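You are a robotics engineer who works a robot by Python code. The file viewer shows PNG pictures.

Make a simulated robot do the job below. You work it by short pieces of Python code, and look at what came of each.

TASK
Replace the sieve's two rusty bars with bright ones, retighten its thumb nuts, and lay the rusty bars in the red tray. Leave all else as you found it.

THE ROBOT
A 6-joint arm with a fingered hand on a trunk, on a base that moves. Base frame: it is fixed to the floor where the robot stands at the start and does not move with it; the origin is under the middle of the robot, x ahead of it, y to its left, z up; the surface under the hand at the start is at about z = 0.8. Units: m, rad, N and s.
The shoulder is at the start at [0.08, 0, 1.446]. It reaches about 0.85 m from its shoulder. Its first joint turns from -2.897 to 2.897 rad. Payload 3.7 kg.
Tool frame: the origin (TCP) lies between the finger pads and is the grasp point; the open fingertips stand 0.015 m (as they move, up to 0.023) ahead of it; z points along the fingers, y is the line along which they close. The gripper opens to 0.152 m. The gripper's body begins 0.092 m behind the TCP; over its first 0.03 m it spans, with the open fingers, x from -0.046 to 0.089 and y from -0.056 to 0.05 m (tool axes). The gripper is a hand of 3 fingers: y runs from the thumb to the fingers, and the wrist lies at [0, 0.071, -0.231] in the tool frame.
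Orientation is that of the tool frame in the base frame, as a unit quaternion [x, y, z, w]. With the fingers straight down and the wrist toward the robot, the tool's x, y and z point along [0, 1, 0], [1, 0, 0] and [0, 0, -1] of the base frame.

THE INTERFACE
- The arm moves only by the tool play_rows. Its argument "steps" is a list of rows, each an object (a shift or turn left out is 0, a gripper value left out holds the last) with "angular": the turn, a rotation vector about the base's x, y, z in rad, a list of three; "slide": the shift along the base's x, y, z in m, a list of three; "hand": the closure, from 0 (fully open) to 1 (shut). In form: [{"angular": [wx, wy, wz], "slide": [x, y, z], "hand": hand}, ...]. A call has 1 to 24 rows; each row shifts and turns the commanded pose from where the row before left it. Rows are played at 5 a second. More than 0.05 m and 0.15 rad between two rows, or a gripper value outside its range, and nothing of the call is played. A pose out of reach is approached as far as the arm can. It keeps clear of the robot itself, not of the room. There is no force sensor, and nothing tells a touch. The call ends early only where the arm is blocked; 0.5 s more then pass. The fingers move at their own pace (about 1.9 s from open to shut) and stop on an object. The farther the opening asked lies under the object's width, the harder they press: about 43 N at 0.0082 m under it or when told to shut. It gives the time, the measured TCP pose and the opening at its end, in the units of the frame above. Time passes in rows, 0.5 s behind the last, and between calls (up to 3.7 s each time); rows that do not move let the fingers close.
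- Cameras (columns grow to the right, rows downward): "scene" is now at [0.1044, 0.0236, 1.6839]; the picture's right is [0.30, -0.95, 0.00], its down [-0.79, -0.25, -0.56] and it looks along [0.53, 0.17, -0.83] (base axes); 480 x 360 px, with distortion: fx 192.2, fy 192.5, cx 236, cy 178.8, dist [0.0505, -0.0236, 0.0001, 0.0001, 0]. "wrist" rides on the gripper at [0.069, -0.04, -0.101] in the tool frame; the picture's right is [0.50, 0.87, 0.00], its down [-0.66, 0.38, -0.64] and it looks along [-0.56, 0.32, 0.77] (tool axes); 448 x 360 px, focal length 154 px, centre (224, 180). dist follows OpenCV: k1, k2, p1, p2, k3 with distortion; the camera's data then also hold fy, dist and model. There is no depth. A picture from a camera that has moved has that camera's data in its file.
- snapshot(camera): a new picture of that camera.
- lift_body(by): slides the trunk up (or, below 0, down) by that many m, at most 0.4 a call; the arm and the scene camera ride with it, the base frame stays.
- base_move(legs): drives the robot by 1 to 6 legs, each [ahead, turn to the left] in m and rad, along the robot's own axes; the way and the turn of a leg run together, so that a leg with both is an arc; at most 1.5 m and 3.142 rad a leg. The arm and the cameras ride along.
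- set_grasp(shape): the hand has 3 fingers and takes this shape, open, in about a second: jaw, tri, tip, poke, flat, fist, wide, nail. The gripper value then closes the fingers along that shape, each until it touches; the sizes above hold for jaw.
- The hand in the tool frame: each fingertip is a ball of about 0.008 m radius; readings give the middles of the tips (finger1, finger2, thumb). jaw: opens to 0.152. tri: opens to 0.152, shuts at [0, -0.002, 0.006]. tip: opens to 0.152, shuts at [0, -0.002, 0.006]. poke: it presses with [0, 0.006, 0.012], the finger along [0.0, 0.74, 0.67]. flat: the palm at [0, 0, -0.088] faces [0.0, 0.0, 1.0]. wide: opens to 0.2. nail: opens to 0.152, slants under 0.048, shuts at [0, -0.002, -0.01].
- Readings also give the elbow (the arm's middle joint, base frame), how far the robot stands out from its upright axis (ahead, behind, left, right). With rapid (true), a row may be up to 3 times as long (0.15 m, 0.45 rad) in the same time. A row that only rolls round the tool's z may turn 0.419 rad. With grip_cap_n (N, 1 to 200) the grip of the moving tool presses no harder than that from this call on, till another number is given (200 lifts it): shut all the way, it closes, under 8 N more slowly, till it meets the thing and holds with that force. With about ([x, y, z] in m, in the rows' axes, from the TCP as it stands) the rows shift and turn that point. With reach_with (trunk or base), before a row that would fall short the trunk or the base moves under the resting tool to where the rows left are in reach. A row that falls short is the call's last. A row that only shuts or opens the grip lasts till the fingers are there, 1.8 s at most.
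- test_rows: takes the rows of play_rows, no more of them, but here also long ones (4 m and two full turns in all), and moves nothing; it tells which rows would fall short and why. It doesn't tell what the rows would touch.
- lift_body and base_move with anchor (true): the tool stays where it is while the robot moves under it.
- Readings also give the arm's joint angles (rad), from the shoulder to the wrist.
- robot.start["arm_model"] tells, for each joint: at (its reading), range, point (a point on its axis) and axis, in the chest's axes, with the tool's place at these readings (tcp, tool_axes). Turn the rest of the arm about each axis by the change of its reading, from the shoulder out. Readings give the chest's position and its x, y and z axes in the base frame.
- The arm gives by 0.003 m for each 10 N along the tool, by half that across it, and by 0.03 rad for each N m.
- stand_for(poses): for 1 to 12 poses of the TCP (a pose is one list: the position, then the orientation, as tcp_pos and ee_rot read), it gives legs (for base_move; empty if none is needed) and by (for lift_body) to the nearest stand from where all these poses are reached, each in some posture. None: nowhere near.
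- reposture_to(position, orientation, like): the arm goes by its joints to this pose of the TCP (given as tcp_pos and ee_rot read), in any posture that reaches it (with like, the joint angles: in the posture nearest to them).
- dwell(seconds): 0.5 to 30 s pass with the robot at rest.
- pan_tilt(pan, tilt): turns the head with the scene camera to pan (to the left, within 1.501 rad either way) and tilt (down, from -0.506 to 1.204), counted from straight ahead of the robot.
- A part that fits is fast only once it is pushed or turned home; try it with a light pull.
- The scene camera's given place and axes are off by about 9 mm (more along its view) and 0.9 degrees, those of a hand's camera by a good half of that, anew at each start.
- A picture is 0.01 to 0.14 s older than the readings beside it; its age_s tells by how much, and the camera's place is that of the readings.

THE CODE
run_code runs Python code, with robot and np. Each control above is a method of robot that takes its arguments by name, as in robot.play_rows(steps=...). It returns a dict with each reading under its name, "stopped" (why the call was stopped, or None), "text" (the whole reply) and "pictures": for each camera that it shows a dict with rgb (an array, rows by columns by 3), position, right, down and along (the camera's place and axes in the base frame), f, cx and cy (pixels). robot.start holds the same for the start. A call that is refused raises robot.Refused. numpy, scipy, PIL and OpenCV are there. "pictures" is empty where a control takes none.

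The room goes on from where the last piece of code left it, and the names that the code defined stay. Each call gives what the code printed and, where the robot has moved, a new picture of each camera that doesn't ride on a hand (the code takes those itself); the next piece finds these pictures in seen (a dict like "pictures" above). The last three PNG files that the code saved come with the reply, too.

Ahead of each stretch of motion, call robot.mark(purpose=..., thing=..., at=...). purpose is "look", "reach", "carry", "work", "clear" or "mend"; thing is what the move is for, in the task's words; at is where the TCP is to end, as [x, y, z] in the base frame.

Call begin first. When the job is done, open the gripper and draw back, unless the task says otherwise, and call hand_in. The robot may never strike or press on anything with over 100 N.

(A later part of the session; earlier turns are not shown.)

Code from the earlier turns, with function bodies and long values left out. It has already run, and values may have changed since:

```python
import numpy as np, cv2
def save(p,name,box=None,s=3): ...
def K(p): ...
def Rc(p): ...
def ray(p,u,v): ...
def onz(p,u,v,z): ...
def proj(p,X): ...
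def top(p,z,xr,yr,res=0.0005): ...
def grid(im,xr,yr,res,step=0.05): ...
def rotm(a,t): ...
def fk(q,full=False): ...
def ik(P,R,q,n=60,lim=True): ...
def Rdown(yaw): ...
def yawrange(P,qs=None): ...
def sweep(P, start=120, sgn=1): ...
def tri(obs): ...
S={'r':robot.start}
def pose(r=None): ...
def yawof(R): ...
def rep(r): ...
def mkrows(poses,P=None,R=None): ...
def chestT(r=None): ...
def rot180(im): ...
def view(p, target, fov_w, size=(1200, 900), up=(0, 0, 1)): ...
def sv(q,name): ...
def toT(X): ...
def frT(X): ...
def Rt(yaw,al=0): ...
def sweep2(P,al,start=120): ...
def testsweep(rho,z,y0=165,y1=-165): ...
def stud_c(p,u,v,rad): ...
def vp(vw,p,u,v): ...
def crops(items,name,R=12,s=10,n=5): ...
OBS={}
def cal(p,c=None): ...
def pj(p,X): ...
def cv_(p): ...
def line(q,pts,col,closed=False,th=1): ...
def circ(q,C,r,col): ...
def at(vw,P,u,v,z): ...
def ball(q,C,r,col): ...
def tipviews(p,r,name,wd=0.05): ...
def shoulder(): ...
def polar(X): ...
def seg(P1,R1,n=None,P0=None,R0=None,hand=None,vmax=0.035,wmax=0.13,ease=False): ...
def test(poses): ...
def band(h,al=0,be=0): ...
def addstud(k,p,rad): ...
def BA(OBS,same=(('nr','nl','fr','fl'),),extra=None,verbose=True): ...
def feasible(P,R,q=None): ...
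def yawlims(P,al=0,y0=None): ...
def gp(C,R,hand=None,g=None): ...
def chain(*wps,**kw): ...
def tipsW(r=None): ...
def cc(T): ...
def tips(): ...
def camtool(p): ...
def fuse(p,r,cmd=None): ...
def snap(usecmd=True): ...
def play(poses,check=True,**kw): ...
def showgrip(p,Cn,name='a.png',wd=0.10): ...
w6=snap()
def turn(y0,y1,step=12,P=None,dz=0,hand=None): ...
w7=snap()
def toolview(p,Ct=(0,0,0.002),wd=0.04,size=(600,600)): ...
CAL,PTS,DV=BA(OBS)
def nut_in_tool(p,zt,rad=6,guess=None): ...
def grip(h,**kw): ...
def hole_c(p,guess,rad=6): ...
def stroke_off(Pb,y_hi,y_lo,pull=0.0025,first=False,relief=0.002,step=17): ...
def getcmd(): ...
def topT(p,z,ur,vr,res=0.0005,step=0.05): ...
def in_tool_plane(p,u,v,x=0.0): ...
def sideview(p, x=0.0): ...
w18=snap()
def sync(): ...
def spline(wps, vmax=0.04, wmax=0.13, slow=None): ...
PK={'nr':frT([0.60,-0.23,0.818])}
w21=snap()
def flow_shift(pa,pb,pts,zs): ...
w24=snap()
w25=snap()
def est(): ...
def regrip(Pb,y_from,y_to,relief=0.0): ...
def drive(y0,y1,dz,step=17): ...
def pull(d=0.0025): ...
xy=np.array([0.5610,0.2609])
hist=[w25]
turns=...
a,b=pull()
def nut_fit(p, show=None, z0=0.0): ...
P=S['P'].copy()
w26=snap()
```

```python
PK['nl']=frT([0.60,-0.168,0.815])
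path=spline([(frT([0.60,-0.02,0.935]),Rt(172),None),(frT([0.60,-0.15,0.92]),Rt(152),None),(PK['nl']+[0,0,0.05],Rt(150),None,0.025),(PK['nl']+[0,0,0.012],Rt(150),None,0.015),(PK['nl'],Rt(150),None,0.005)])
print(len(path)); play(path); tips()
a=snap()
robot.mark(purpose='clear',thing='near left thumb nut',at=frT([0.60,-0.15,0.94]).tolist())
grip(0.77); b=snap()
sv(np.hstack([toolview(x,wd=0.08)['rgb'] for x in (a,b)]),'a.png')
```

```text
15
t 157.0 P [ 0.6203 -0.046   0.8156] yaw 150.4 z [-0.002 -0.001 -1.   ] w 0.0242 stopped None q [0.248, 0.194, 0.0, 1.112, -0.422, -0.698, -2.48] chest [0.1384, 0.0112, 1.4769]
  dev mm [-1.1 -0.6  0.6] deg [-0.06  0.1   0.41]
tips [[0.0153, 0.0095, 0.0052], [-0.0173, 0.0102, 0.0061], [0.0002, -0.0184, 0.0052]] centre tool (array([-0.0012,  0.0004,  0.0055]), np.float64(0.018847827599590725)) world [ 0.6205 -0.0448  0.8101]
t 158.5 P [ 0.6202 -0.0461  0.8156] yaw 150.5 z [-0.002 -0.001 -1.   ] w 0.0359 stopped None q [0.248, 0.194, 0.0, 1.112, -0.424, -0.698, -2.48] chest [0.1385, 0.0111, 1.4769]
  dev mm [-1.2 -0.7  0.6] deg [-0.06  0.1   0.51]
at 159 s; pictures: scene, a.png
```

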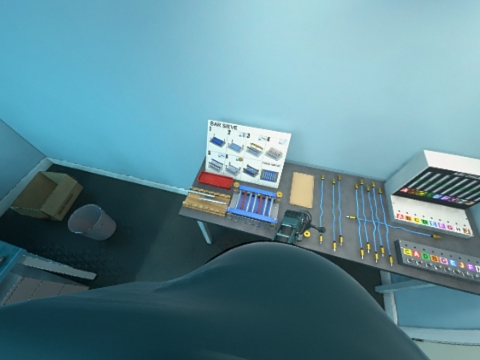

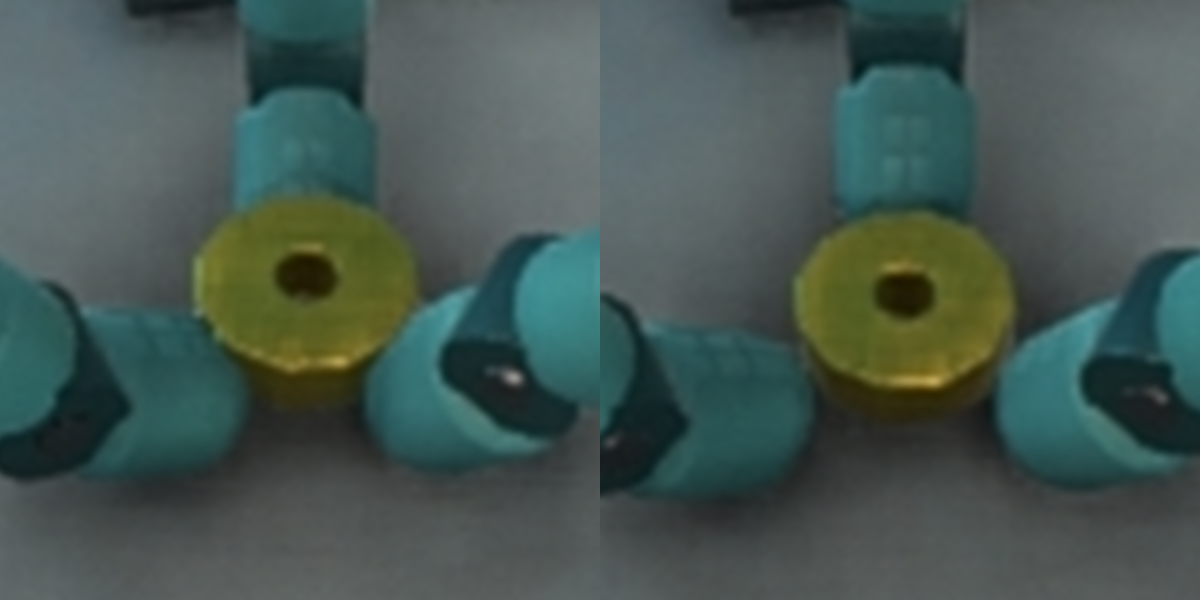

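```python
print(nut_fit(b)); PK['nl']=S['P'].copy()
S['R']=Rt(150.3)
path=spline([(PK['nl']+[0,0,0.02],Rt(150),0.68,0.012),(frT([0.60,-0.165,0.90]),Rt(140),0.68),(frT([0.60,-0.13,0.94]),Rt(120),0.68)])
play(path)
w27=snap()
robot.mark(purpose='reach',thing='far right thumb nut',at=(PTS['fr']+[0,0,0.0025]).tolist())
def drive_base(s,turn_=0.0):
    h0=np.arctan2(*chestT()[1][1::-1,0]); y0=yawof(S['R'])
    r=robot.base_move(legs=[[s,turn_]]); rep(r)
    h1=np.arctan2(*chestT()[1][1::-1,0]); print('heading change',np.degrees(h1-h0))
    S['R']=Rt(y0+np.degrees(turn_)); sync()
drive_base(0.0985)
Pn=PTS['fr']+[0,0,0.0028]
path=spline([(Pn+[0,-0.012,0.035],Rt(95),0.68),(Pn+[0,0,0.018],Rt(82),0.68,0.02),(Pn,Rt(68),0.68,0.008)])
play(path); tips()
print(polar(PTS['fr']),yawlims(Pn),yawlims(Pn+[0,0,0.004]))
w28=snap(); showgrip(w28,PTS['fr']); print(nut_in_tool(w28,0.0028))
```

```text
[ 0.0007 -0.0009 -0.0002]
t 160.2 P [ 0.6143 -0.009   0.9419] yaw 119.5 z [-0.003  0.003 -1.   ] w 0.0488 stopped None q [0.072, 0.192, 0.0, 1.604, -0.621, -1.478, -2.051] chest [0.1388, 0.0118, 1.4769]
  dev mm [ 0.4 -0.8  1.9] deg [ 0.19  0.17 -0.45]
t 161.9 P [0.7105 0.0042 0.9432] yaw 119.8 z [ 0.001 -0.002 -1.   ] w 0.0488 stopped None q [0.07, 0.19, 0.0, 1.606, -0.625, -1.477, -2.053] chest [0.234, 0.0253, 1.4762]
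heading change -0.03484651676645935
sync mm [97.1 12.9  2.3]
t 164.0 P [0.7299 0.074  0.8923] yaw 67.7 z [ 0.  0. -1.] w 0.0491 stopped None q [-0.075, 0.529, 0.0, 0.883, -0.571, -1.819, -0.984] chest [0.236, 0.0249, 1.477]
  dev mm [-1.1  0.8 -0.7] deg [ 0.    0.   -0.26]
tips [[0.0275, 0.0159, 0.0062], [-0.0288, 0.016, 0.0064], [0.0, -0.0316, 0.0062]] centre tool (array([-0.0007,  0.0005,  0.0063]), np.float64(0.03210987383990917)) world [0.7307 0.0742 0.886 ]
(np.float64(0.41749800338337256), np.float64(5.003979596861363), np.float64(-0.5867668895105389)) [-169, 179] [-169, 179]
(array([ 0.0001, -0.0004,  0.0028]), array([-0.0002, -0.0003, -0.0028]))
at 164 s; pictures: scene, a.png
```

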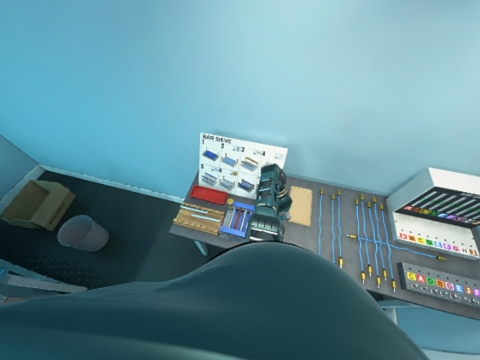

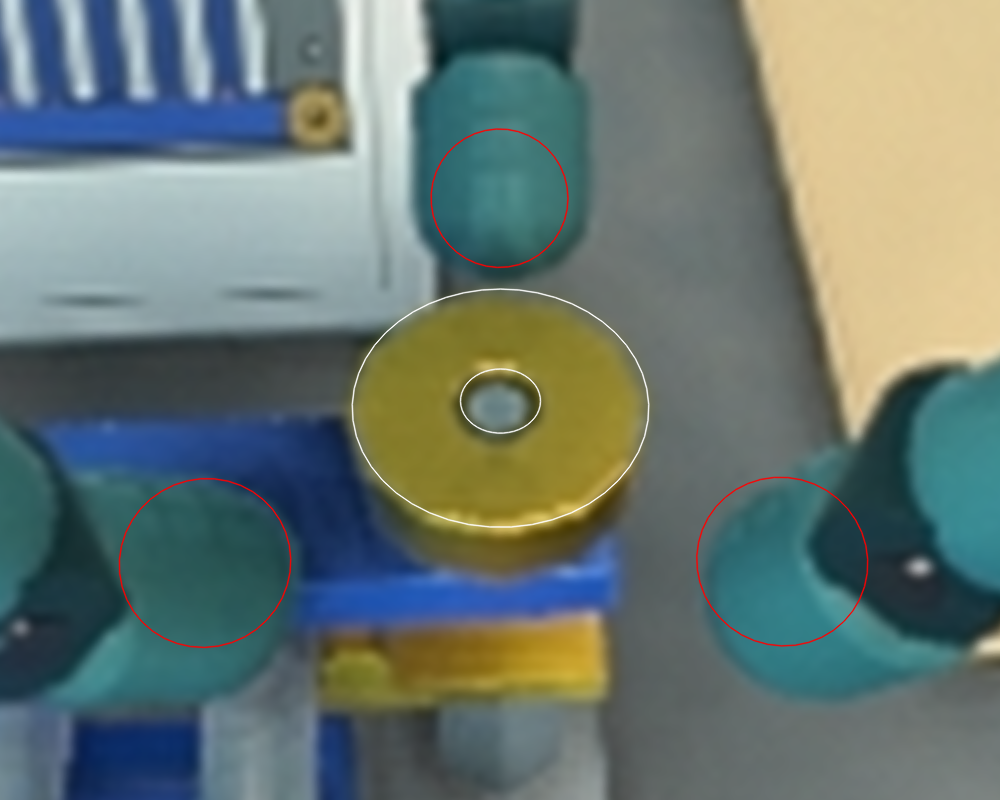

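```python
OBS['fr'].append((w28,*stud_c(w28,*pj(cal(w28),PTS['fr'])[0],6)))
def unscrew(xy,y_now,lo,hi,n=5,ztop=0.8901):
    hist=[]; turns=0
    for i in range(n):
        Pb=np.r_[xy,ztop+0.0028+turns/360*0.00125]
        if i==0:
            play([(Pb,Rt(y_now-8),None)]+turn(y_now-8,lo,19,P=Pb)); hist.append(snap()); print(nut_in_tool(hist[-1],0.0028))
            play([(Pb,S['R'],1.0)]+turn(lo,lo+12,6)+turn(lo+12,hi,17,P=Pb),grip_cap_n=30)
        else:
            regrip(Pb,hi,lo)
            play([(Pb,S['R'],1.0)]+turn(lo,hi,17,P=Pb),grip_cap_n=20)
        turns+=hi-lo; hist.append(snap()); print(i,turns,nut_fit(hist[-1]))
    return hist
robot.mark(purpose='work',thing='far right thumb nut (unscrew)',at=Pn.tolist())
hist=unscrew(np.array([0.7312,0.0733]),68,-164,175)
a,b=pull()
sv(np.hstack([toolview(x,wd=0.05,size=(300,380))['rgb'] for x in hist[1:]+[b]]),'fr.png')
```

```text
t 167.9 P [0.7308 0.073  0.8923] yaw -164.5 z [ 0.001  0.002 -1.   ] w 0.0473 stopped None q [0.101, 0.143, 0.0, 1.485, 0.178, -0.951, 2.866] chest [0.2383, 0.0254, 1.4773]
  dev mm [-0.4 -0.3 -0.6] deg [ 0.09 -0.07 -0.47]
(array([ 0.0001, -0.0025,  0.0028]), array([ 0.0024,  0.0006, -0.0028]))
t 174.0 P [0.7309 0.0735 0.8932] yaw 174.8 z [-0.    -0.008 -1.   ] w 0.024 stopped None q [0.021, 0.15, 0.0, 1.478, -0.178, -0.953, -2.873] chest [0.2358, 0.026, 1.476]
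  dev mm [-0.3  0.2  0.3] deg [-0.49  0.02 -0.19]
0 339 [ 0.0008 -0.0007  0.0036]
t 180.0 P [0.7303 0.0733 0.8937] yaw -164.5 z [ 0.004  0.005 -1.   ] w 0.049 stopped None q [0.101, 0.145, 0.0, 1.485, 0.182, -0.949, 2.864] chest [0.2353, 0.0253, 1.476]
  dev mm [-0.9  0.  -0.4] deg [ 0.27 -0.21 -0.47]
  est [0.7303 0.0733 0.8937] [0.73   0.0742 0.8936] [0.7313 0.0738 0.8939]
t 185.9 P [0.7308 0.0729 0.8957] yaw 174.7 z [ 0.001  0.001 -1.   ] w 0.025 stopped None q [0.026, 0.148, 0.0, 1.485, -0.168, -0.953, -2.878] chest [0.2351, 0.0247, 1.4762]
  dev mm [-0.4 -0.4  1.6] deg [ 0.08 -0.08 -0.27]
1 678 [ 0.0004 -0.0016  0.0041]
t 191.4 P [0.7316 0.0726 0.8967] yaw -164.6 z [ 0.005  0.004 -1.   ] w 0.0481 stopped None q [0.103, 0.147, 0.0, 1.487, 0.18, -0.953, 2.866] chest [0.2354, 0.0245, 1.4763]
  dev mm [ 0.4 -0.7  1.4] deg [ 0.21 -0.3  -0.56]
  est [0.7316 0.0726 0.8967] [0.731  0.0723 0.8952] [0.7307 0.0726 0.8964]
t 197.3 P [0.732  0.0738 0.8967] yaw 175.1 z [ 0.005 -0.009 -1.   ] w 0.0255 stopped None q [0.023, 0.148, 0.0, 1.489, -0.178, -0.953, -2.878] chest [0.2352, 0.0256, 1.4766]
  dev mm [0.8 0.5 1.4] deg [-0.5  -0.3   0.06]
2 1017 [0.0013 0.0001 0.0026]
t 202.9 P [0.7314 0.0735 0.8962] yaw -164.6 z [ 0.001  0.002 -1.   ] w 0.05 stopped None q [0.099, 0.148, 0.0, 1.489, 0.175, -0.958, 2.873] chest [0.2363, 0.0249, 1.4765]
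  dev mm [ 0.2  0.2 -0.2] deg [ 0.09 -0.07 -0.56]
  est [0.7314 0.0735 0.8962] [0.7313 0.0739 0.8959] [0.7311 0.0731 0.8962]
t 208.6 P [0.731  0.0734 0.8966] yaw 174.7 z [-0.    -0.003 -1.   ] w 0.0259 stopped None q [0.024, 0.148, 0.0, 1.491, -0.173, -0.96, -2.876] chest [0.2359, 0.0251, 1.4765]
  dev mm [-0.2  0.1  0.2] deg [-0.16  0.01 -0.27]
3 1356 [ 0.0006 -0.0011  0.0022]
t 214.0 P [0.7316 0.0735 0.8974] yaw -164.6 z [ 0.001  0.002 -1.   ] w 0.0492 stopped None q [0.101, 0.15, 0.0, 1.492, 0.175, -0.962, 2.871] chest [0.2358, 0.0252, 1.4765]
  dev mm [ 0.4  0.2 -0.2] deg [ 0.09 -0.07 -0.56]
  est [0.7316 0.0735 0.8974] [0.7322 0.0732 0.8976] [0.731  0.0733 0.8976]
t 219.9 P [0.7315 0.0749 0.8985] yaw 175.1 z [ 0.011 -0.009 -1.   ] w 0.0261 stopped None q [0.021, 0.143, 0.0, 1.503, -0.178, -0.956, -2.878] chest [0.2354, 0.0265, 1.4769]
  dev mm [0.3 1.6 0.9] deg [-0.51 -0.63  0.06]
4 1695 [ 0.0012 -0.0001  0.0018]
t 220.6 P [0.733  0.0741 0.899 ] yaw 174.7 z [ 0.007 -0.002 -1.   ] w 0.0254 stopped None q [0.023, 0.141, 0.0, 1.51, -0.175, -0.965, -2.875] chest [0.237, 0.0262, 1.4767]
  dev mm [ 1.8  0.8 -1.1] deg [-0.1  -0.4  -0.27]
PULL followed 0.0005
at 221 s; pictures: scene, fr.png
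```

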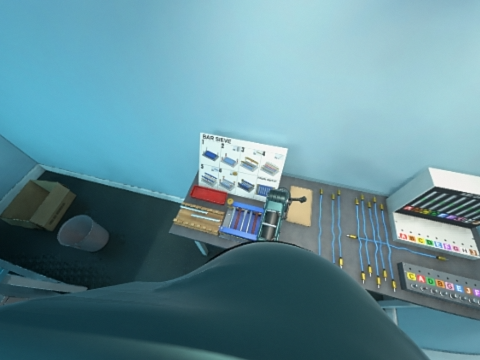

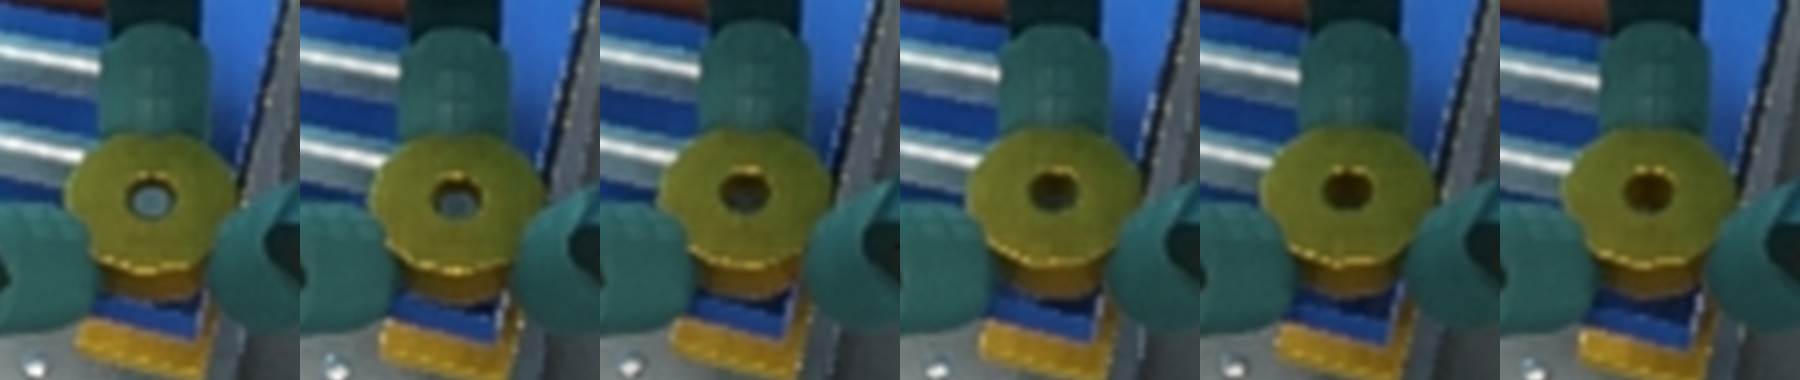

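```python
def bg_shift(a,b,feat):
    ca=cal(a); X=np.array(feat); uv=pj(ca,X)
    ok=(uv[:,0]>10)&(uv[:,0]<438)&(uv[:,1]>10)&(uv[:,1]<250)
    return flow_shift(a,b,uv[ok],X[ok,2]),ok.sum()
save(b,'a.png',None,2)
g=cv2.cvtColor(a['rgb'],cv2.COLOR_RGB2GRAY)
for pts,z in (([(237,123),(225,136),(215,137)],0.85),):
    nb,st,er=cv2.calcOpticalFlowPyrLK(g,cv2.cvtColor(b['rgb'],cv2.COLOR_RGB2GRAY),np.array(pts,np.float32).reshape(-1,1,2),None,winSize=(9,9),maxLevel=1)
    print(nb[:,0]-pts)
print(nut_fit(a),nut_fit(b))
print(bg_shift(a,b,[PTS['nr'],PTS['s1'],PTS['c1'],frT([0.742,-0.14,0.802]),frT([0.75,-0.085,0.805]),frT([0.6,-0.083,0.876])]))
```

```text
[[12.3654  2.1361]
 [ 4.1129  0.5535]
 [ 0.3838 -0.7361]]
[ 0.0012 -0.0001  0.0019] [ 0.001  -0.0004  0.0024]
((array([-0.74,  0.91,  0.95]), array([-0.0001,  0.0007, -0.0021]), np.float64(1.41)), np.int64(6))
at 221 s; pictures: a.png
```

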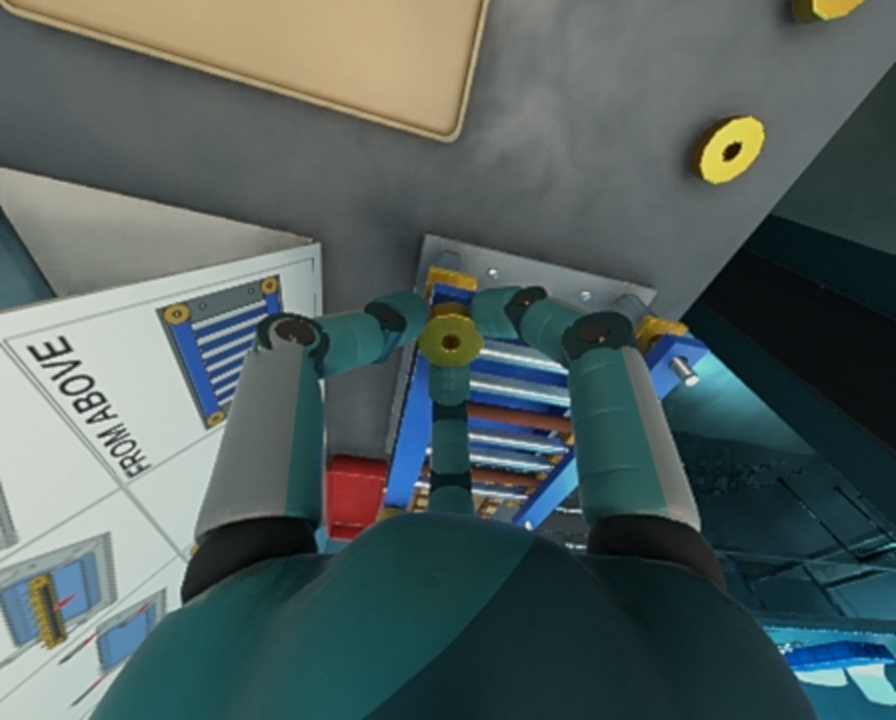

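```python
FEAT=[PTS['nr'],PTS['s1'],PTS['c1'],frT([0.742,-0.14,0.802]),frT([0.75,-0.085,0.805]),frT([0.6,-0.168,0.814]),frT([0.83,-0.072,0.80])]
a2,b2=pull(0.002)
print(bg_shift(a2,b2,FEAT),bg_shift(a,b2,FEAT),nut_fit(b2))
sv(np.hstack([toolview(x,wd=0.06)['rgb'] for x in (a,b,b2)]),'a.png')
```

```text
t 221.3 P [0.7314 0.073  0.9005] yaw 174.6 z [ 0.006 -0.    -1.   ] w 0.026 stopped None q [0.024, 0.141, 0.0, 1.513, -0.171, -0.969, -2.878] chest [0.237, 0.0263, 1.4767]
  dev mm [ 0.2 -0.3 -1.6] deg [-0.01 -0.32 -0.35]
PULL followed 0.0015
((array([ 0.26, -0.22,  0.95]), array([-0.0001,  0.0003,  0.    ]), np.float64(0.44)), np.int64(7)) ((array([-0.99, -0.31,  1.78]), array([ 0.0033, -0.0001, -0.0052]), np.float64(2.45)), np.int64(7)) [ 0.0011 -0.0002  0.0019]
at 221 s; pictures: scene, a.png
```

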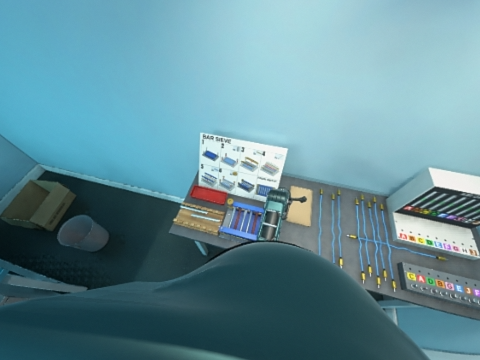

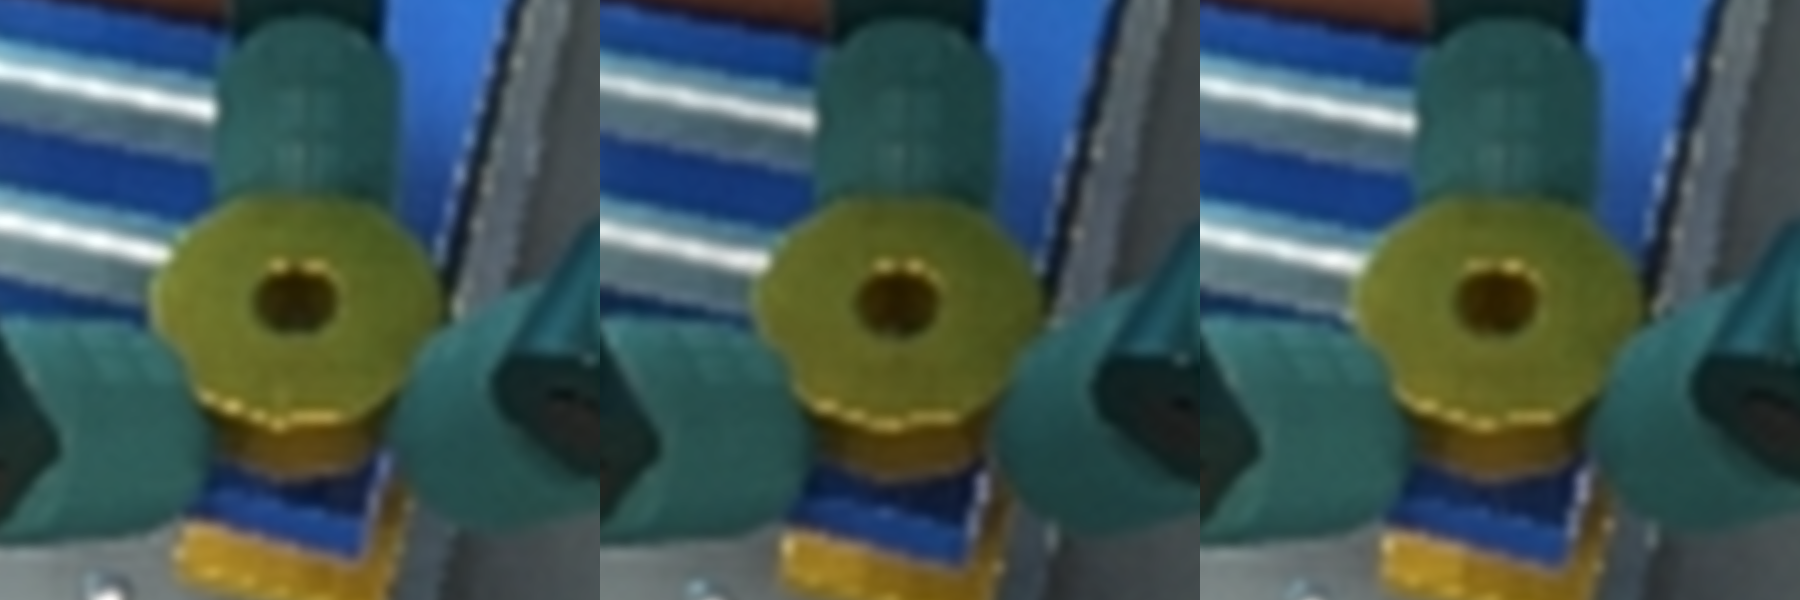

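```python
a3,b3=pull(0.0025)
print(bg_shift(b2,a3,FEAT),bg_shift(a3,b3,FEAT),nut_fit(b3),getcmd(),S['P'])
sv(np.hstack([toolview(x,wd=0.06)['rgb'] for x in (b2,b3)]),'a.png')
```

```text
t 222.0 P [0.7314 0.074  0.9037] yaw 174.6 z [ 0.007 -0.002 -1.   ] w 0.026 stopped None q [0.023, 0.141, 0.0, 1.525, -0.173, -0.979, -2.878] chest [0.2372, 0.0262, 1.4768]
  dev mm [ 0.2  0.7 -0.9] deg [-0.1  -0.4  -0.35]
PULL followed 0.0032
((array([-0.06, -0.06,  0.05]), array([ 0.0002, -0.0004, -0.0001]), np.float64(0.26)), np.int64(7)) ((array([-0.12, -0.15,  2.88]), array([ 0.0002, -0.0005, -0.0022]), np.float64(2.52)), np.int64(7)) [ 0.001  -0.0004  0.0017] [0.7309 0.0738 0.9047] [0.7312 0.0733 0.9046]
at 222 s; pictures: scene, a.png
```

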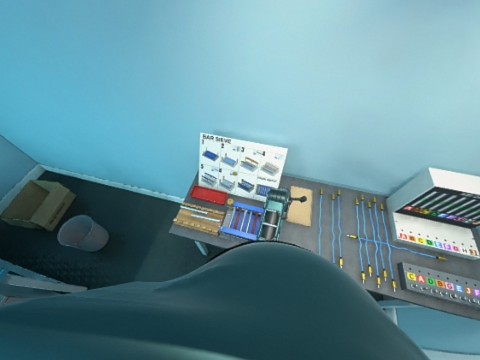

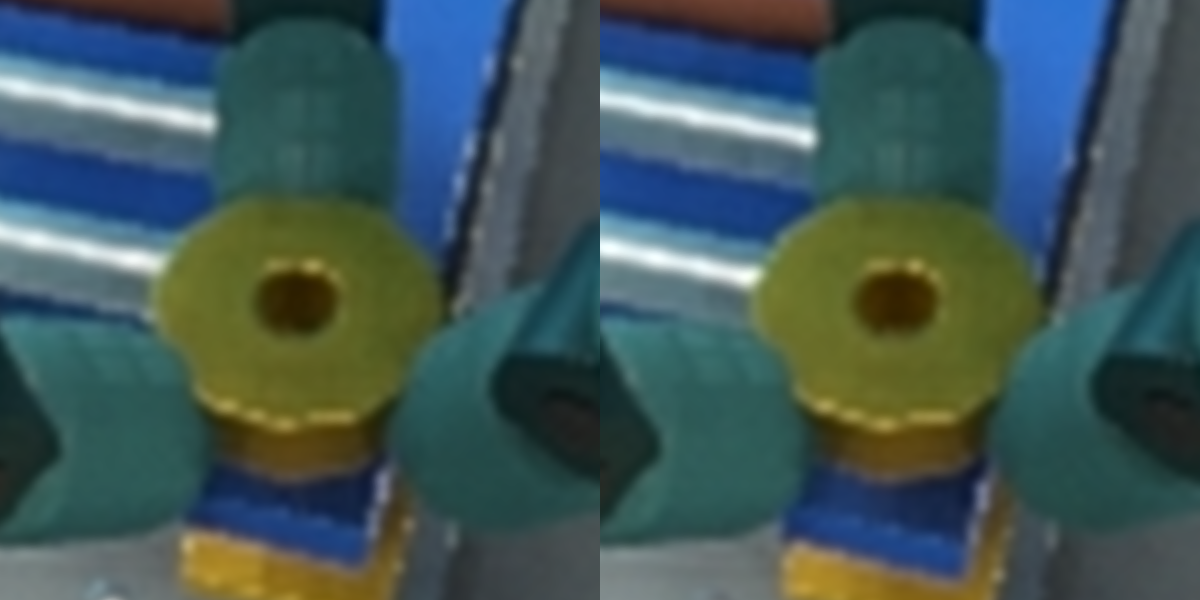

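```python
def park(key,uv,yaw,via):
    zt=nut_fit(snap())[2]
    PK[key]=frT([uv[0],uv[1],max(0.8153,0.8135+zt)])
    robot.mark(purpose='carry',thing=key_name[key]+' (to the table)',at=PK[key].tolist())
    P=S['P'].copy(); y=yawof(S['R'])
    lift=[(P+[0,0,dz],S['R'],None) for dz in (0.004,0.010)]
    play(lift+spline_from(lift[-1],[(P+[0,0,0.026],S['R'],None,0.016)]+via+[(PK[key]+[0,0,0.05],Rt(yaw),None,0.025),(PK[key]+[0,0,0.012],Rt(yaw),None,0.015),(PK[key],Rt(yaw),None,0.005)]))
    a=snap(); robot.mark(purpose='clear',thing=key_name[key],at=(PK[key]+[0,0,0.12]).tolist())
    grip(0.75); b=snap(); print(nut_fit(a),nut_fit(b)); return a,b
def spline_from(p0,wps,**kw):
    sP,sR=S['P'],S['R']; S['P'],S['R']=p0[0],p0[1]
    try: return spline(wps,**kw)
    finally: S['P'],S['R']=sP,sR
key_name={'nr':'near right thumb nut','nl':'near left thumb nut','fr':'far right thumb nut','fl':'far left thumb nut'}
print(polar(frT([0.665,-0.23,0.815])),yawlims(frT([0.665,-0.23,0.815]),y0=120))
a,b=park('fr',(0.668,-0.23),130,[(frT([0.70,-0.16,0.925]),Rt(145),None)])
sv(np.hstack([toolview(x,wd=0.16)['rgb'] for x in (a,b)]),'a.png')
```

```text
(np.float64(0.4031403716985192), np.float64(-19.02202848100379), np.float64(-0.6617359999999999)) [56, 156]
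t 225.7 P [ 0.6984 -0.0924  0.8154] yaw 129.8 z [ 0.004 -0.001 -1.   ] w 0.0252 stopped None q [0.368, 0.206, 0.0, 1.093, -0.581, -0.799, -2.178] chest [0.2348, 0.0253, 1.4772]
  dev mm [-2.   0.3  0.1] deg [-0.03 -0.25 -0.23]
t 227.2 P [ 0.6989 -0.0926  0.8157] yaw 129.8 z [ 0.004 -0.001 -1.   ] w 0.0392 stopped None q [0.368, 0.208, 0.0, 1.091, -0.583, -0.798, -2.178] chest [0.2347, 0.0253, 1.4772]
  dev mm [-1.5  0.1  0.4] deg [-0.03 -0.25 -0.23]
[ 0.0011 -0.0002  0.0013] [0.0015 0.0003 0.002 ]
at 227 s; pictures: scene, a.png
```

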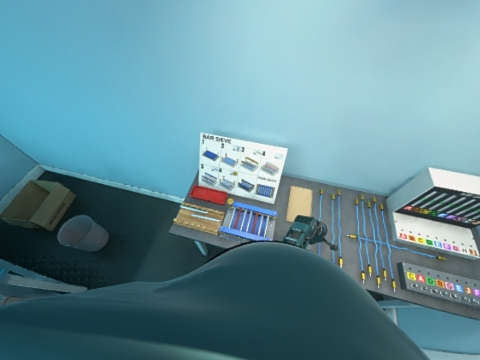

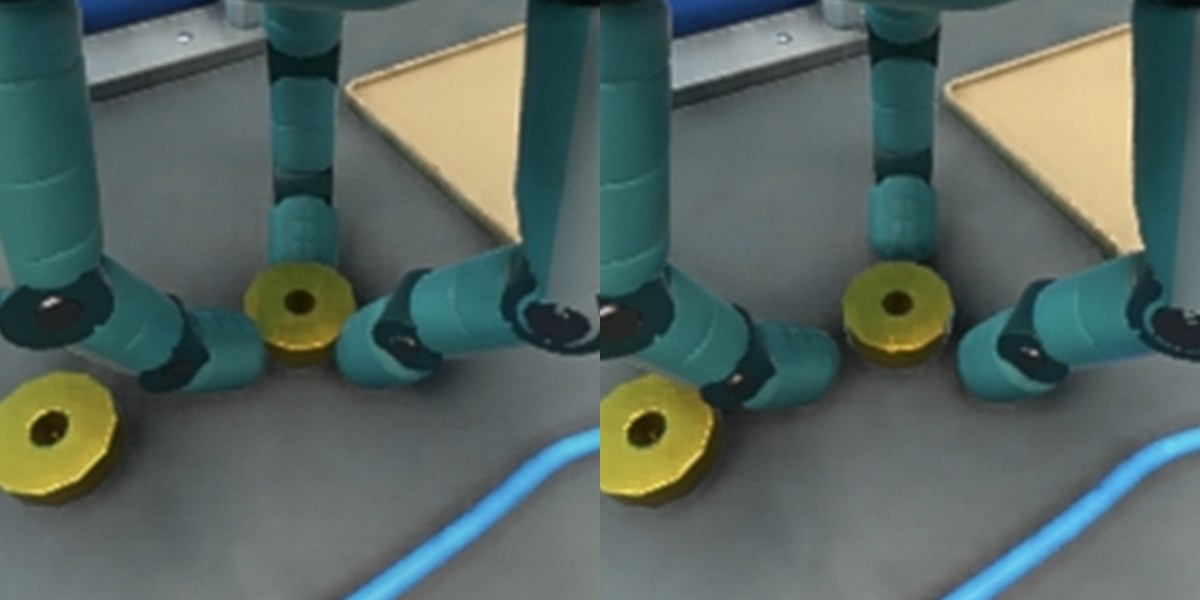

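```python
NUTPIC={'fr':b}
path=spline([(PK['fr']+[0,0,0.02],Rt(130),0.68,0.012),(frT([0.668,-0.22,0.90]),Rt(128),0.68),(frT([0.668,-0.15,0.94]),Rt(125),0.68)])
play(path)
w29=snap()
sh=shoulder(); hd=chestT()[1][:,0]
s=[s for s in np.arange(0,0.08,0.0005) if np.linalg.norm((PTS['fl']-sh-s*hd)[:2])<0.4185][0]; print(s)
robot.mark(purpose='reach',thing='far left thumb nut',at=(PTS['fl']+[0,0,0.0025]).tolist())
drive_base(float(s))
Pn=PTS['fl']+[0,0,0.0028]
path=spline([(Pn+[0.005,-0.05,0.04],Rt(120),0.68),(Pn+[0,0,0.018],Rt(110),0.68,0.02),(Pn,Rt(98),0.68,0.008)])
play(path); tips()
print(polar(PTS['fl']),yawlims(Pn),yawlims(Pn+[0,0,0.005]))
w30=snap(); showgrip(w30,PTS['fl']); print(nut_in_tool(w30,0.0028)); save(w30,'b.png',None,2)
```

```text
t 229.3 P [ 0.6835 -0.0165  0.9403] yaw 124.7 z [ 0.004 -0.001 -1.   ] w 0.0494 stopped None q [0.134, 0.091, 0.0, 1.733, -0.572, -1.414, -2.187] chest [0.2351, 0.0249, 1.4772]
  dev mm [-1.  -2.2  0.3] deg [-0.04 -0.25 -0.34]
0.0365
t 230.8 P [ 0.7208 -0.0127  0.9391] yaw 124.6 z [-0.002 -0.001 -1.   ] w 0.0494 stopped None q [0.134, 0.091, 0.0, 1.733, -0.572, -1.414, -2.189] chest [0.272, 0.0305, 1.4768]
heading change -0.0696919176537114
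sync mm [35.2  2.6  0.6]
t 233.8 P [0.6898 0.2854 0.8931] yaw 97.1 z [ 0.002 -0.006 -1.   ] w 0.0494 stopped None q [-0.613, 0.527, 0.0, 0.888, -0.571, -1.833, -0.965] chest [0.2712, 0.0315, 1.4751]
  dev mm [-1.5  1.2  0.2] deg [-0.33 -0.14 -0.89]
tips [[0.0293, 0.0173, 0.0053], [-0.0291, 0.0163, 0.0061], [0.0001, -0.032, 0.0055]] centre tool (array([0.0004, 0.0011, 0.0056]), np.float64(0.03313971213066264)) world [0.6893 0.2865 0.8875]
(np.float64(0.4174402132377816), np.float64(35.239592792334186), np.float64(-0.5850011169187066)) [-139, 209] [-139, 209]
(array([-0.0014, -0.0002,  0.0028]), array([ 0.0014, -0.0001, -0.0028]))
at 234 s; pictures: scene, a.png, b.png
```

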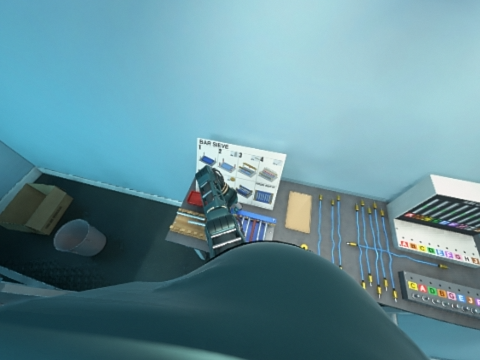

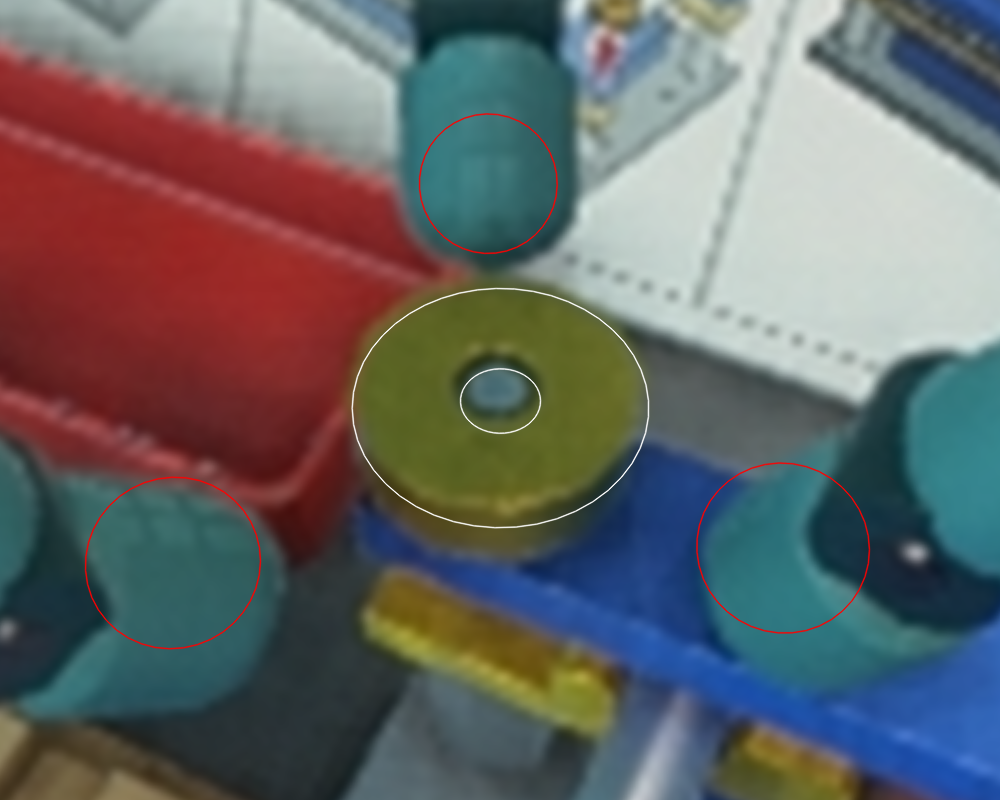

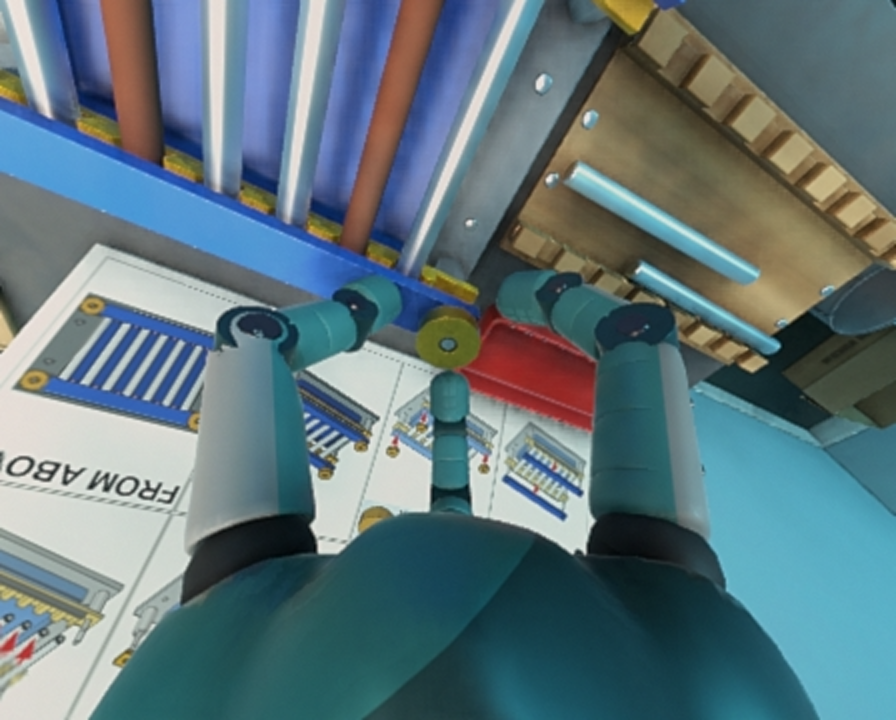

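```python
OBS['fl'].append((w30,*stud_c(w30,*pj(cal(w30),PTS['fl'])[0],6)))
robot.mark(purpose='work',thing='far left thumb nut (unscrew)',at=Pn.tolist())
S['R']=Rt(97.5)
hist=unscrew(np.array([0.6928,0.2844]),97.5,-134,205)
hfl=hist
a,b=pull(0.004)
FEAT=[PTS['nl'],PTS['rs1'],frT([0.70,0.141,0.808]),frT([0.635,0.143,0.808]),frT([0.755,0.185,0.82]),frT([0.69,0.165,0.815])]
print(bg_shift(a,b,FEAT),nut_fit(b))
sv(np.hstack([toolview(x,wd=0.05,size=(300,380))['rgb'] for x in hist[1:]+[b]]),'fl.png')
```

```text
t 236.8 P [0.6936 0.2846 0.8934] yaw -134.2 z [ 0.006  0.01  -1.   ] w 0.0494 stopped None q [-0.424, 0.15, 0.0, 1.475, 0.187, -0.937, 2.859] chest [0.2709, 0.0303, 1.4771]
  dev mm [0.8 0.2 0.5] deg [ 0.59 -0.36 -0.16]
(array([-0.0017, -0.0005,  0.0028]), array([-0.0009,  0.0016, -0.0028]))
t 242.8 P [0.6924 0.2849 0.8923] yaw -154.9 z [ 0.003  0.005 -1.   ] w 0.0264 stopped None q [-0.501, 0.15, 0.0, 1.475, -0.166, -0.937, -2.88] chest [0.271, 0.0305, 1.475]
  dev mm [-0.4  0.5 -0.6] deg [ 0.29 -0.18  0.07]
0 339 [ 0.0003 -0.0017 -0.0013]
t 248.1 P [0.6916 0.2849 0.8941] yaw -134.2 z [ 0.002  0.006 -1.   ] w 0.0483 stopped None q [-0.429, 0.148, 0.0, 1.48, 0.182, -0.944, 2.864] chest [0.2696, 0.0302, 1.4757]
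  dev mm [-1.2  0.5  0. ] deg [ 0.32 -0.13 -0.16]
  est [0.6916 0.2849 0.8941] [0.6904 0.2844 0.8933] [0.6922 0.2841 0.8942]
t 254.0 P [0.6908 0.2847 0.8939] yaw -154.8 z [-0.002 -0.003 -1.   ] w 0.0239 stopped None q [-0.503, 0.155, 0.0, 1.473, -0.168, -0.953, -2.882] chest [0.2688, 0.0314, 1.4762]
  dev mm [-2.   0.3 -0.2] deg [-0.19  0.12  0.16]
1 678 [ 0.0001 -0.0021  0.0008]
t 259.5 P [0.6913 0.2846 0.8965] yaw -134.2 z [-0.002  0.005 -1.   ] w 0.0502 stopped None q [-0.429, 0.152, 0.0, 1.484, 0.178, -0.953, 2.871] chest [0.2706, 0.0294, 1.4768]
  dev mm [-1.5  0.2  1.2] deg [ 0.3   0.13 -0.16]
  est [0.6913 0.2846 0.8965] [0.6925 0.2841 0.8968] [0.6924 0.2849 0.8949]
t 265.2 P [0.6903 0.2855 0.8953] yaw -154.8 z [-0.003 -0.005 -1.   ] w 0.025 stopped None q [-0.504, 0.152, 0.0, 1.482, -0.166, -0.958, -2.882] chest [0.27, 0.0321, 1.4767]
  dev mm [-2.5  1.1  0. ] deg [-0.29  0.18  0.22]
2 1017 [-0.0001 -0.0024  0.0027]
t 270.7 P [0.6918 0.2836 0.8972] yaw -134.1 z [ 0.004  0.009 -1.   ] w 0.0506 stopped None q [-0.426, 0.148, 0.0, 1.492, 0.183, -0.956, 2.864] chest [0.2708, 0.0311, 1.4762]
  dev mm [-1.  -0.8  0.8] deg [ 0.53 -0.21 -0.05]
  est [0.6918 0.2836 0.8972] [0.6923 0.2847 0.897 ] [0.6932 0.2841 0.8969]
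t 276.6 P [0.6919 0.2833 0.8973] yaw -155.1 z [-0.005  0.003 -1.   ] w 0.0262 stopped None q [-0.501, 0.154, 0.0, 1.487, -0.164, -0.962, -2.882] chest [0.2704, 0.0308, 1.4761]
  dev mm [-0.9 -1.1  0.9] deg [ 0.18  0.29 -0.09]
3 1356 [-0.     -0.0024  0.    ]
t 282.1 P [0.6925 0.2844 0.8981] yaw -134.3 z [ 0.004  0.005 -1.   ] w 0.0497 stopped None q [-0.428, 0.15, 0.0, 1.494, 0.178, -0.958, 2.869] chest [0.2707, 0.0312, 1.4762]
  dev mm [-0.3  0.   0.5] deg [ 0.28 -0.24 -0.31]
  est [0.6925 0.2844 0.8981] [0.6931 0.2855 0.8983] [0.6931 0.2842 0.897 ]
t 288.4 P [0.6918 0.2831 0.8967] yaw -155.1 z [ 0.     0.004 -1.   ] w 0.0263 stopped None q [-0.501, 0.15, 0.0, 1.491, -0.168, -0.96, -2.878] chest [0.2708, 0.0308, 1.4762]
  dev mm [-1.  -1.3 -0.9] deg [ 0.25 -0.03 -0.09]
4 1695 [-0.     -0.0024 -0.0013]
t 289.1 P [0.6932 0.2829 0.9005] yaw -155.3 z [ 0.     0.004 -1.   ] w 0.0264 stopped None q [-0.501, 0.15, 0.0, 1.504, -0.166, -0.972, -2.882] chest [0.2707, 0.0308, 1.4761]
  dev mm [ 0.4 -1.5 -1.1] deg [ 0.25 -0.03 -0.25]
PULL followed 0.0038
((array([ 0.38, -0.12,  0.78]), array([-0.0005,  0.0003, -0.0007]), np.float64(3.71)), np.int64(6)) [-0.0002 -0.0027 -0.0006]
at 289 s; pictures: scene, fl.png
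```

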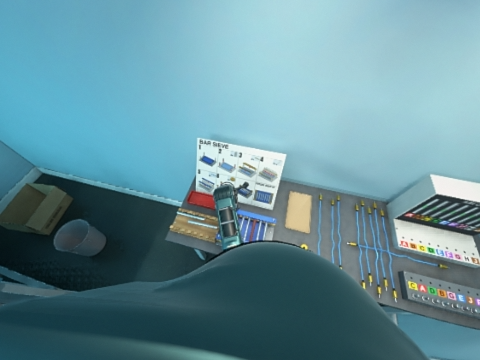

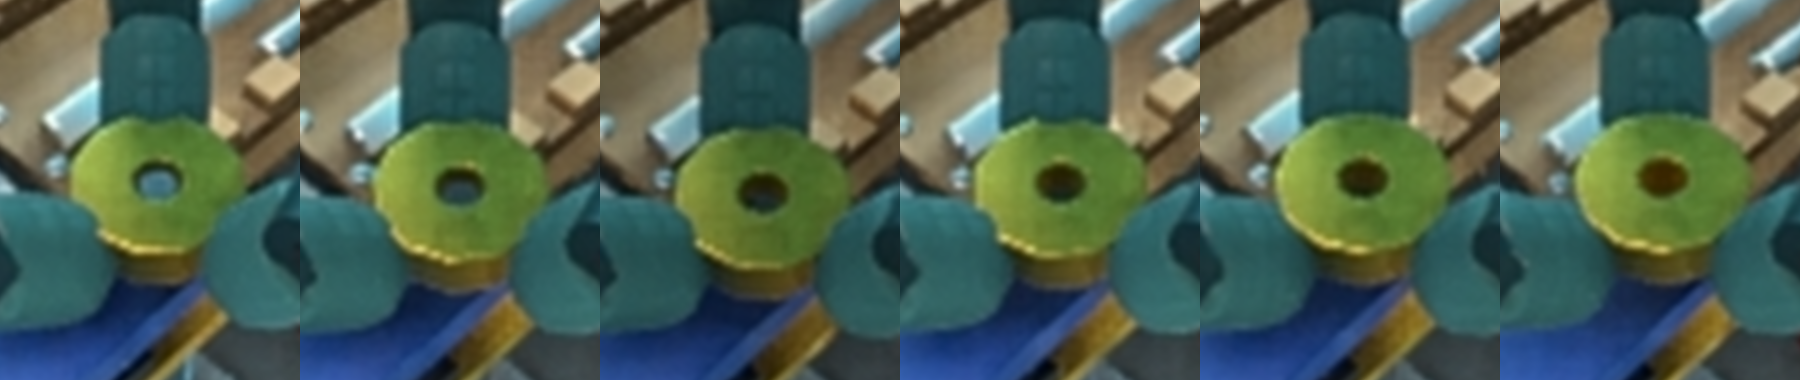

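```python
sync()
a,b=park('fl',(0.668,-0.168),140,[(frT([0.72,0.0,0.935]),Rt(170),None),(frT([0.675,-0.15,0.92]),Rt(143),None)])
NUTPIC['fl']=b
sv(np.hstack([toolview(x,wd=0.16)['rgb'] for x in (a,b)]),'a.png')
```

```text
sync mm [ 0.2 -0.2 -0.9]
t 293.4 P [ 0.6881 -0.0329  0.8168] yaw 139.7 z [ 0.003 -0.001 -1.   ] w 0.0267 stopped None q [0.25, 0.003, 0.0, 1.358, -0.52, -0.822, -2.286] chest [0.2709, 0.0308, 1.4762]
  dev mm [ 0.  -1.   1.5] deg [-0.06 -0.15 -0.31]
t 294.6 P [ 0.6881 -0.0328  0.8172] yaw 139.7 z [ 0.003 -0.001 -1.   ] w 0.0374 stopped None q [0.25, 0.002, 0.0, 1.36, -0.518, -0.822, -2.288] chest [0.2709, 0.0308, 1.4762]
  dev mm [ 0.  -0.9  1.9] deg [-0.06 -0.15 -0.31]
[-0.0002 -0.0026 -0.0027] [ 0.     -0.0023 -0.0009]
at 295 s; pictures: scene, a.png
```

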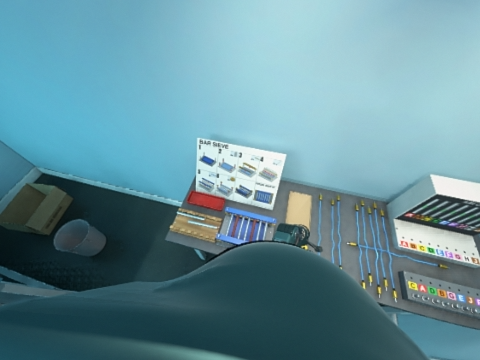

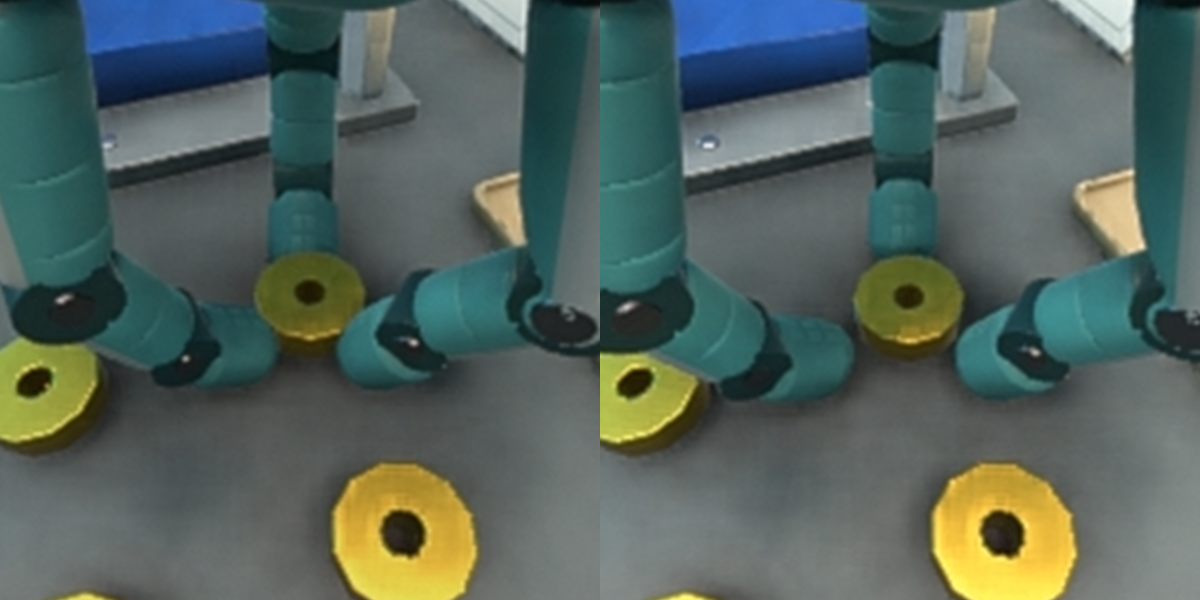

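```python
OBS['fl'].append((hfl[0],*stud_c(hfl[0],*pj(cal(hfl[0]),PTS['fl'])[0],6)))
OBS['fl'].append((w25,*stud_c(w25,*pj(cal(w25),PTS['fl'])[0],12),0.4))
CAL,PTS,DV=BA(OBS)
def sieve_frame():
    Q=np.array([PTS[k][:2] for k in('nr','nl','fr','fl')]); O=Q.mean(0)
    b=(Q[1]+Q[3]-Q[0]-Q[2])/2; a=(Q[2]+Q[3]-Q[0]-Q[1])/2
    th=(np.arctan2(b[1],b[0])-np.pi/2)*0.72+np.arctan2(a[1],a[0])*0.28
    print(O,np.degrees(th),np.linalg.norm(a),np.linalg.norm(b),np.degrees(np.arctan2(b[1],b[0])),np.degrees(np.arctan2(a[1],a[0])))
    return O,th,np.linalg.norm(a)/2,np.linalg.norm(b)/2
SO,STH,SA,SB=sieve_frame()
def SF(a,b,z): return np.array([SO[0]+a*np.cos(STH)-b*np.sin(STH),SO[1]+a*np.sin(STH)+b*np.cos(STH),z])
def toS(X):
    d=np.array(X)[:2]-SO; return np.array([d[0]*np.cos(STH)+d[1]*np.sin(STH),-d[0]*np.sin(STH)+d[1]*np.cos(STH),X[2]])
def cyl(q,A,B,r,col):
    A=np.array(A);B=np.array(B); ax=(B-A)/np.linalg.norm(B-A); o=q['position']-A; o=o-ax*(o@ax); D=np.linalg.norm(o); o/=D
    n=np.cross(ax,o); c=r/D; s=np.sqrt(1-c*c)
    for sg in(1,-1):
        off=r*(o*c+n*s*sg); line(q,[A+off,B+off],col)
def model(q,zb=0.862,rb=0.006,zs=(0.868,0.876),pitch=0.0268,hw=0.0113,hl=0.119):
    for i in range(-3,4): cyl(q,SF(-0.055,i*pitch,zb),SF(0.055,i*pitch,zb),rb,(255,0,255))
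    for sa in(-SA,SA):
        for z,col in zip(zs,((0,255,0),(255,255,255))):
            line(q,[SF(sa-hw,-hl,z),SF(sa+hw,-hl,z),SF(sa+hw,hl,z),SF(sa-hw,hl,z)],col,True)
for x,name,tg in ((w30,'a.png',SF(0.03,0.04,0.865)),(w7,'b.png',SF(0.03,-0.08,0.865)),(w24,'c.png',SF(-0.03,0.04,0.865))):
    q=view(cv_(x),tg,0.16); model(q); sv(q,name)
```

```text
cost 32.71778426824266 n 45 cal [-0.0001  0.0035 -0.0074 -0.0005 -0.0001  0.0102] sd [0.0003 0.0009 0.001  0.002  0.0019 0.0016]
nr [0.6019 0.05   0.8904] T [ 0.5999 -0.0706  0.8904] [0.0004 0.0003 0.0013]
nl [0.5613 0.2617 0.8901] T [0.6021 0.145  0.8901] [0.0003 0.0003 0.0013]
fr [0.7312 0.0741 0.8905] T [ 0.7313 -0.0727  0.8905] [0.0004 0.0004 0.0013]
fl [0.6914 0.2861 0.8904] T [0.7345 0.1431 0.8904] [0.0004 0.0003 0.0013]
s1 [0.7009 0.0686 0.8081] T [ 0.7006 -0.072   0.8081] [0.0005 0.0004 0.0014]
c1 [0.5876 0.033  0.8051] T [ 0.5824 -0.0844  0.8051] [0.0005 0.0003 0.0015]
rs1 [0.6163 0.3034 0.8027] T [0.6643 0.1749 0.8027] [0.0007 0.0013 0.0026]
[0.6465 0.168 ] 10.691645629874946 0.13193713525110862 0.2156667546653199 100.73300193657751 10.585300841211216
at 295 s; pictures: a.png, b.png, c.png
```

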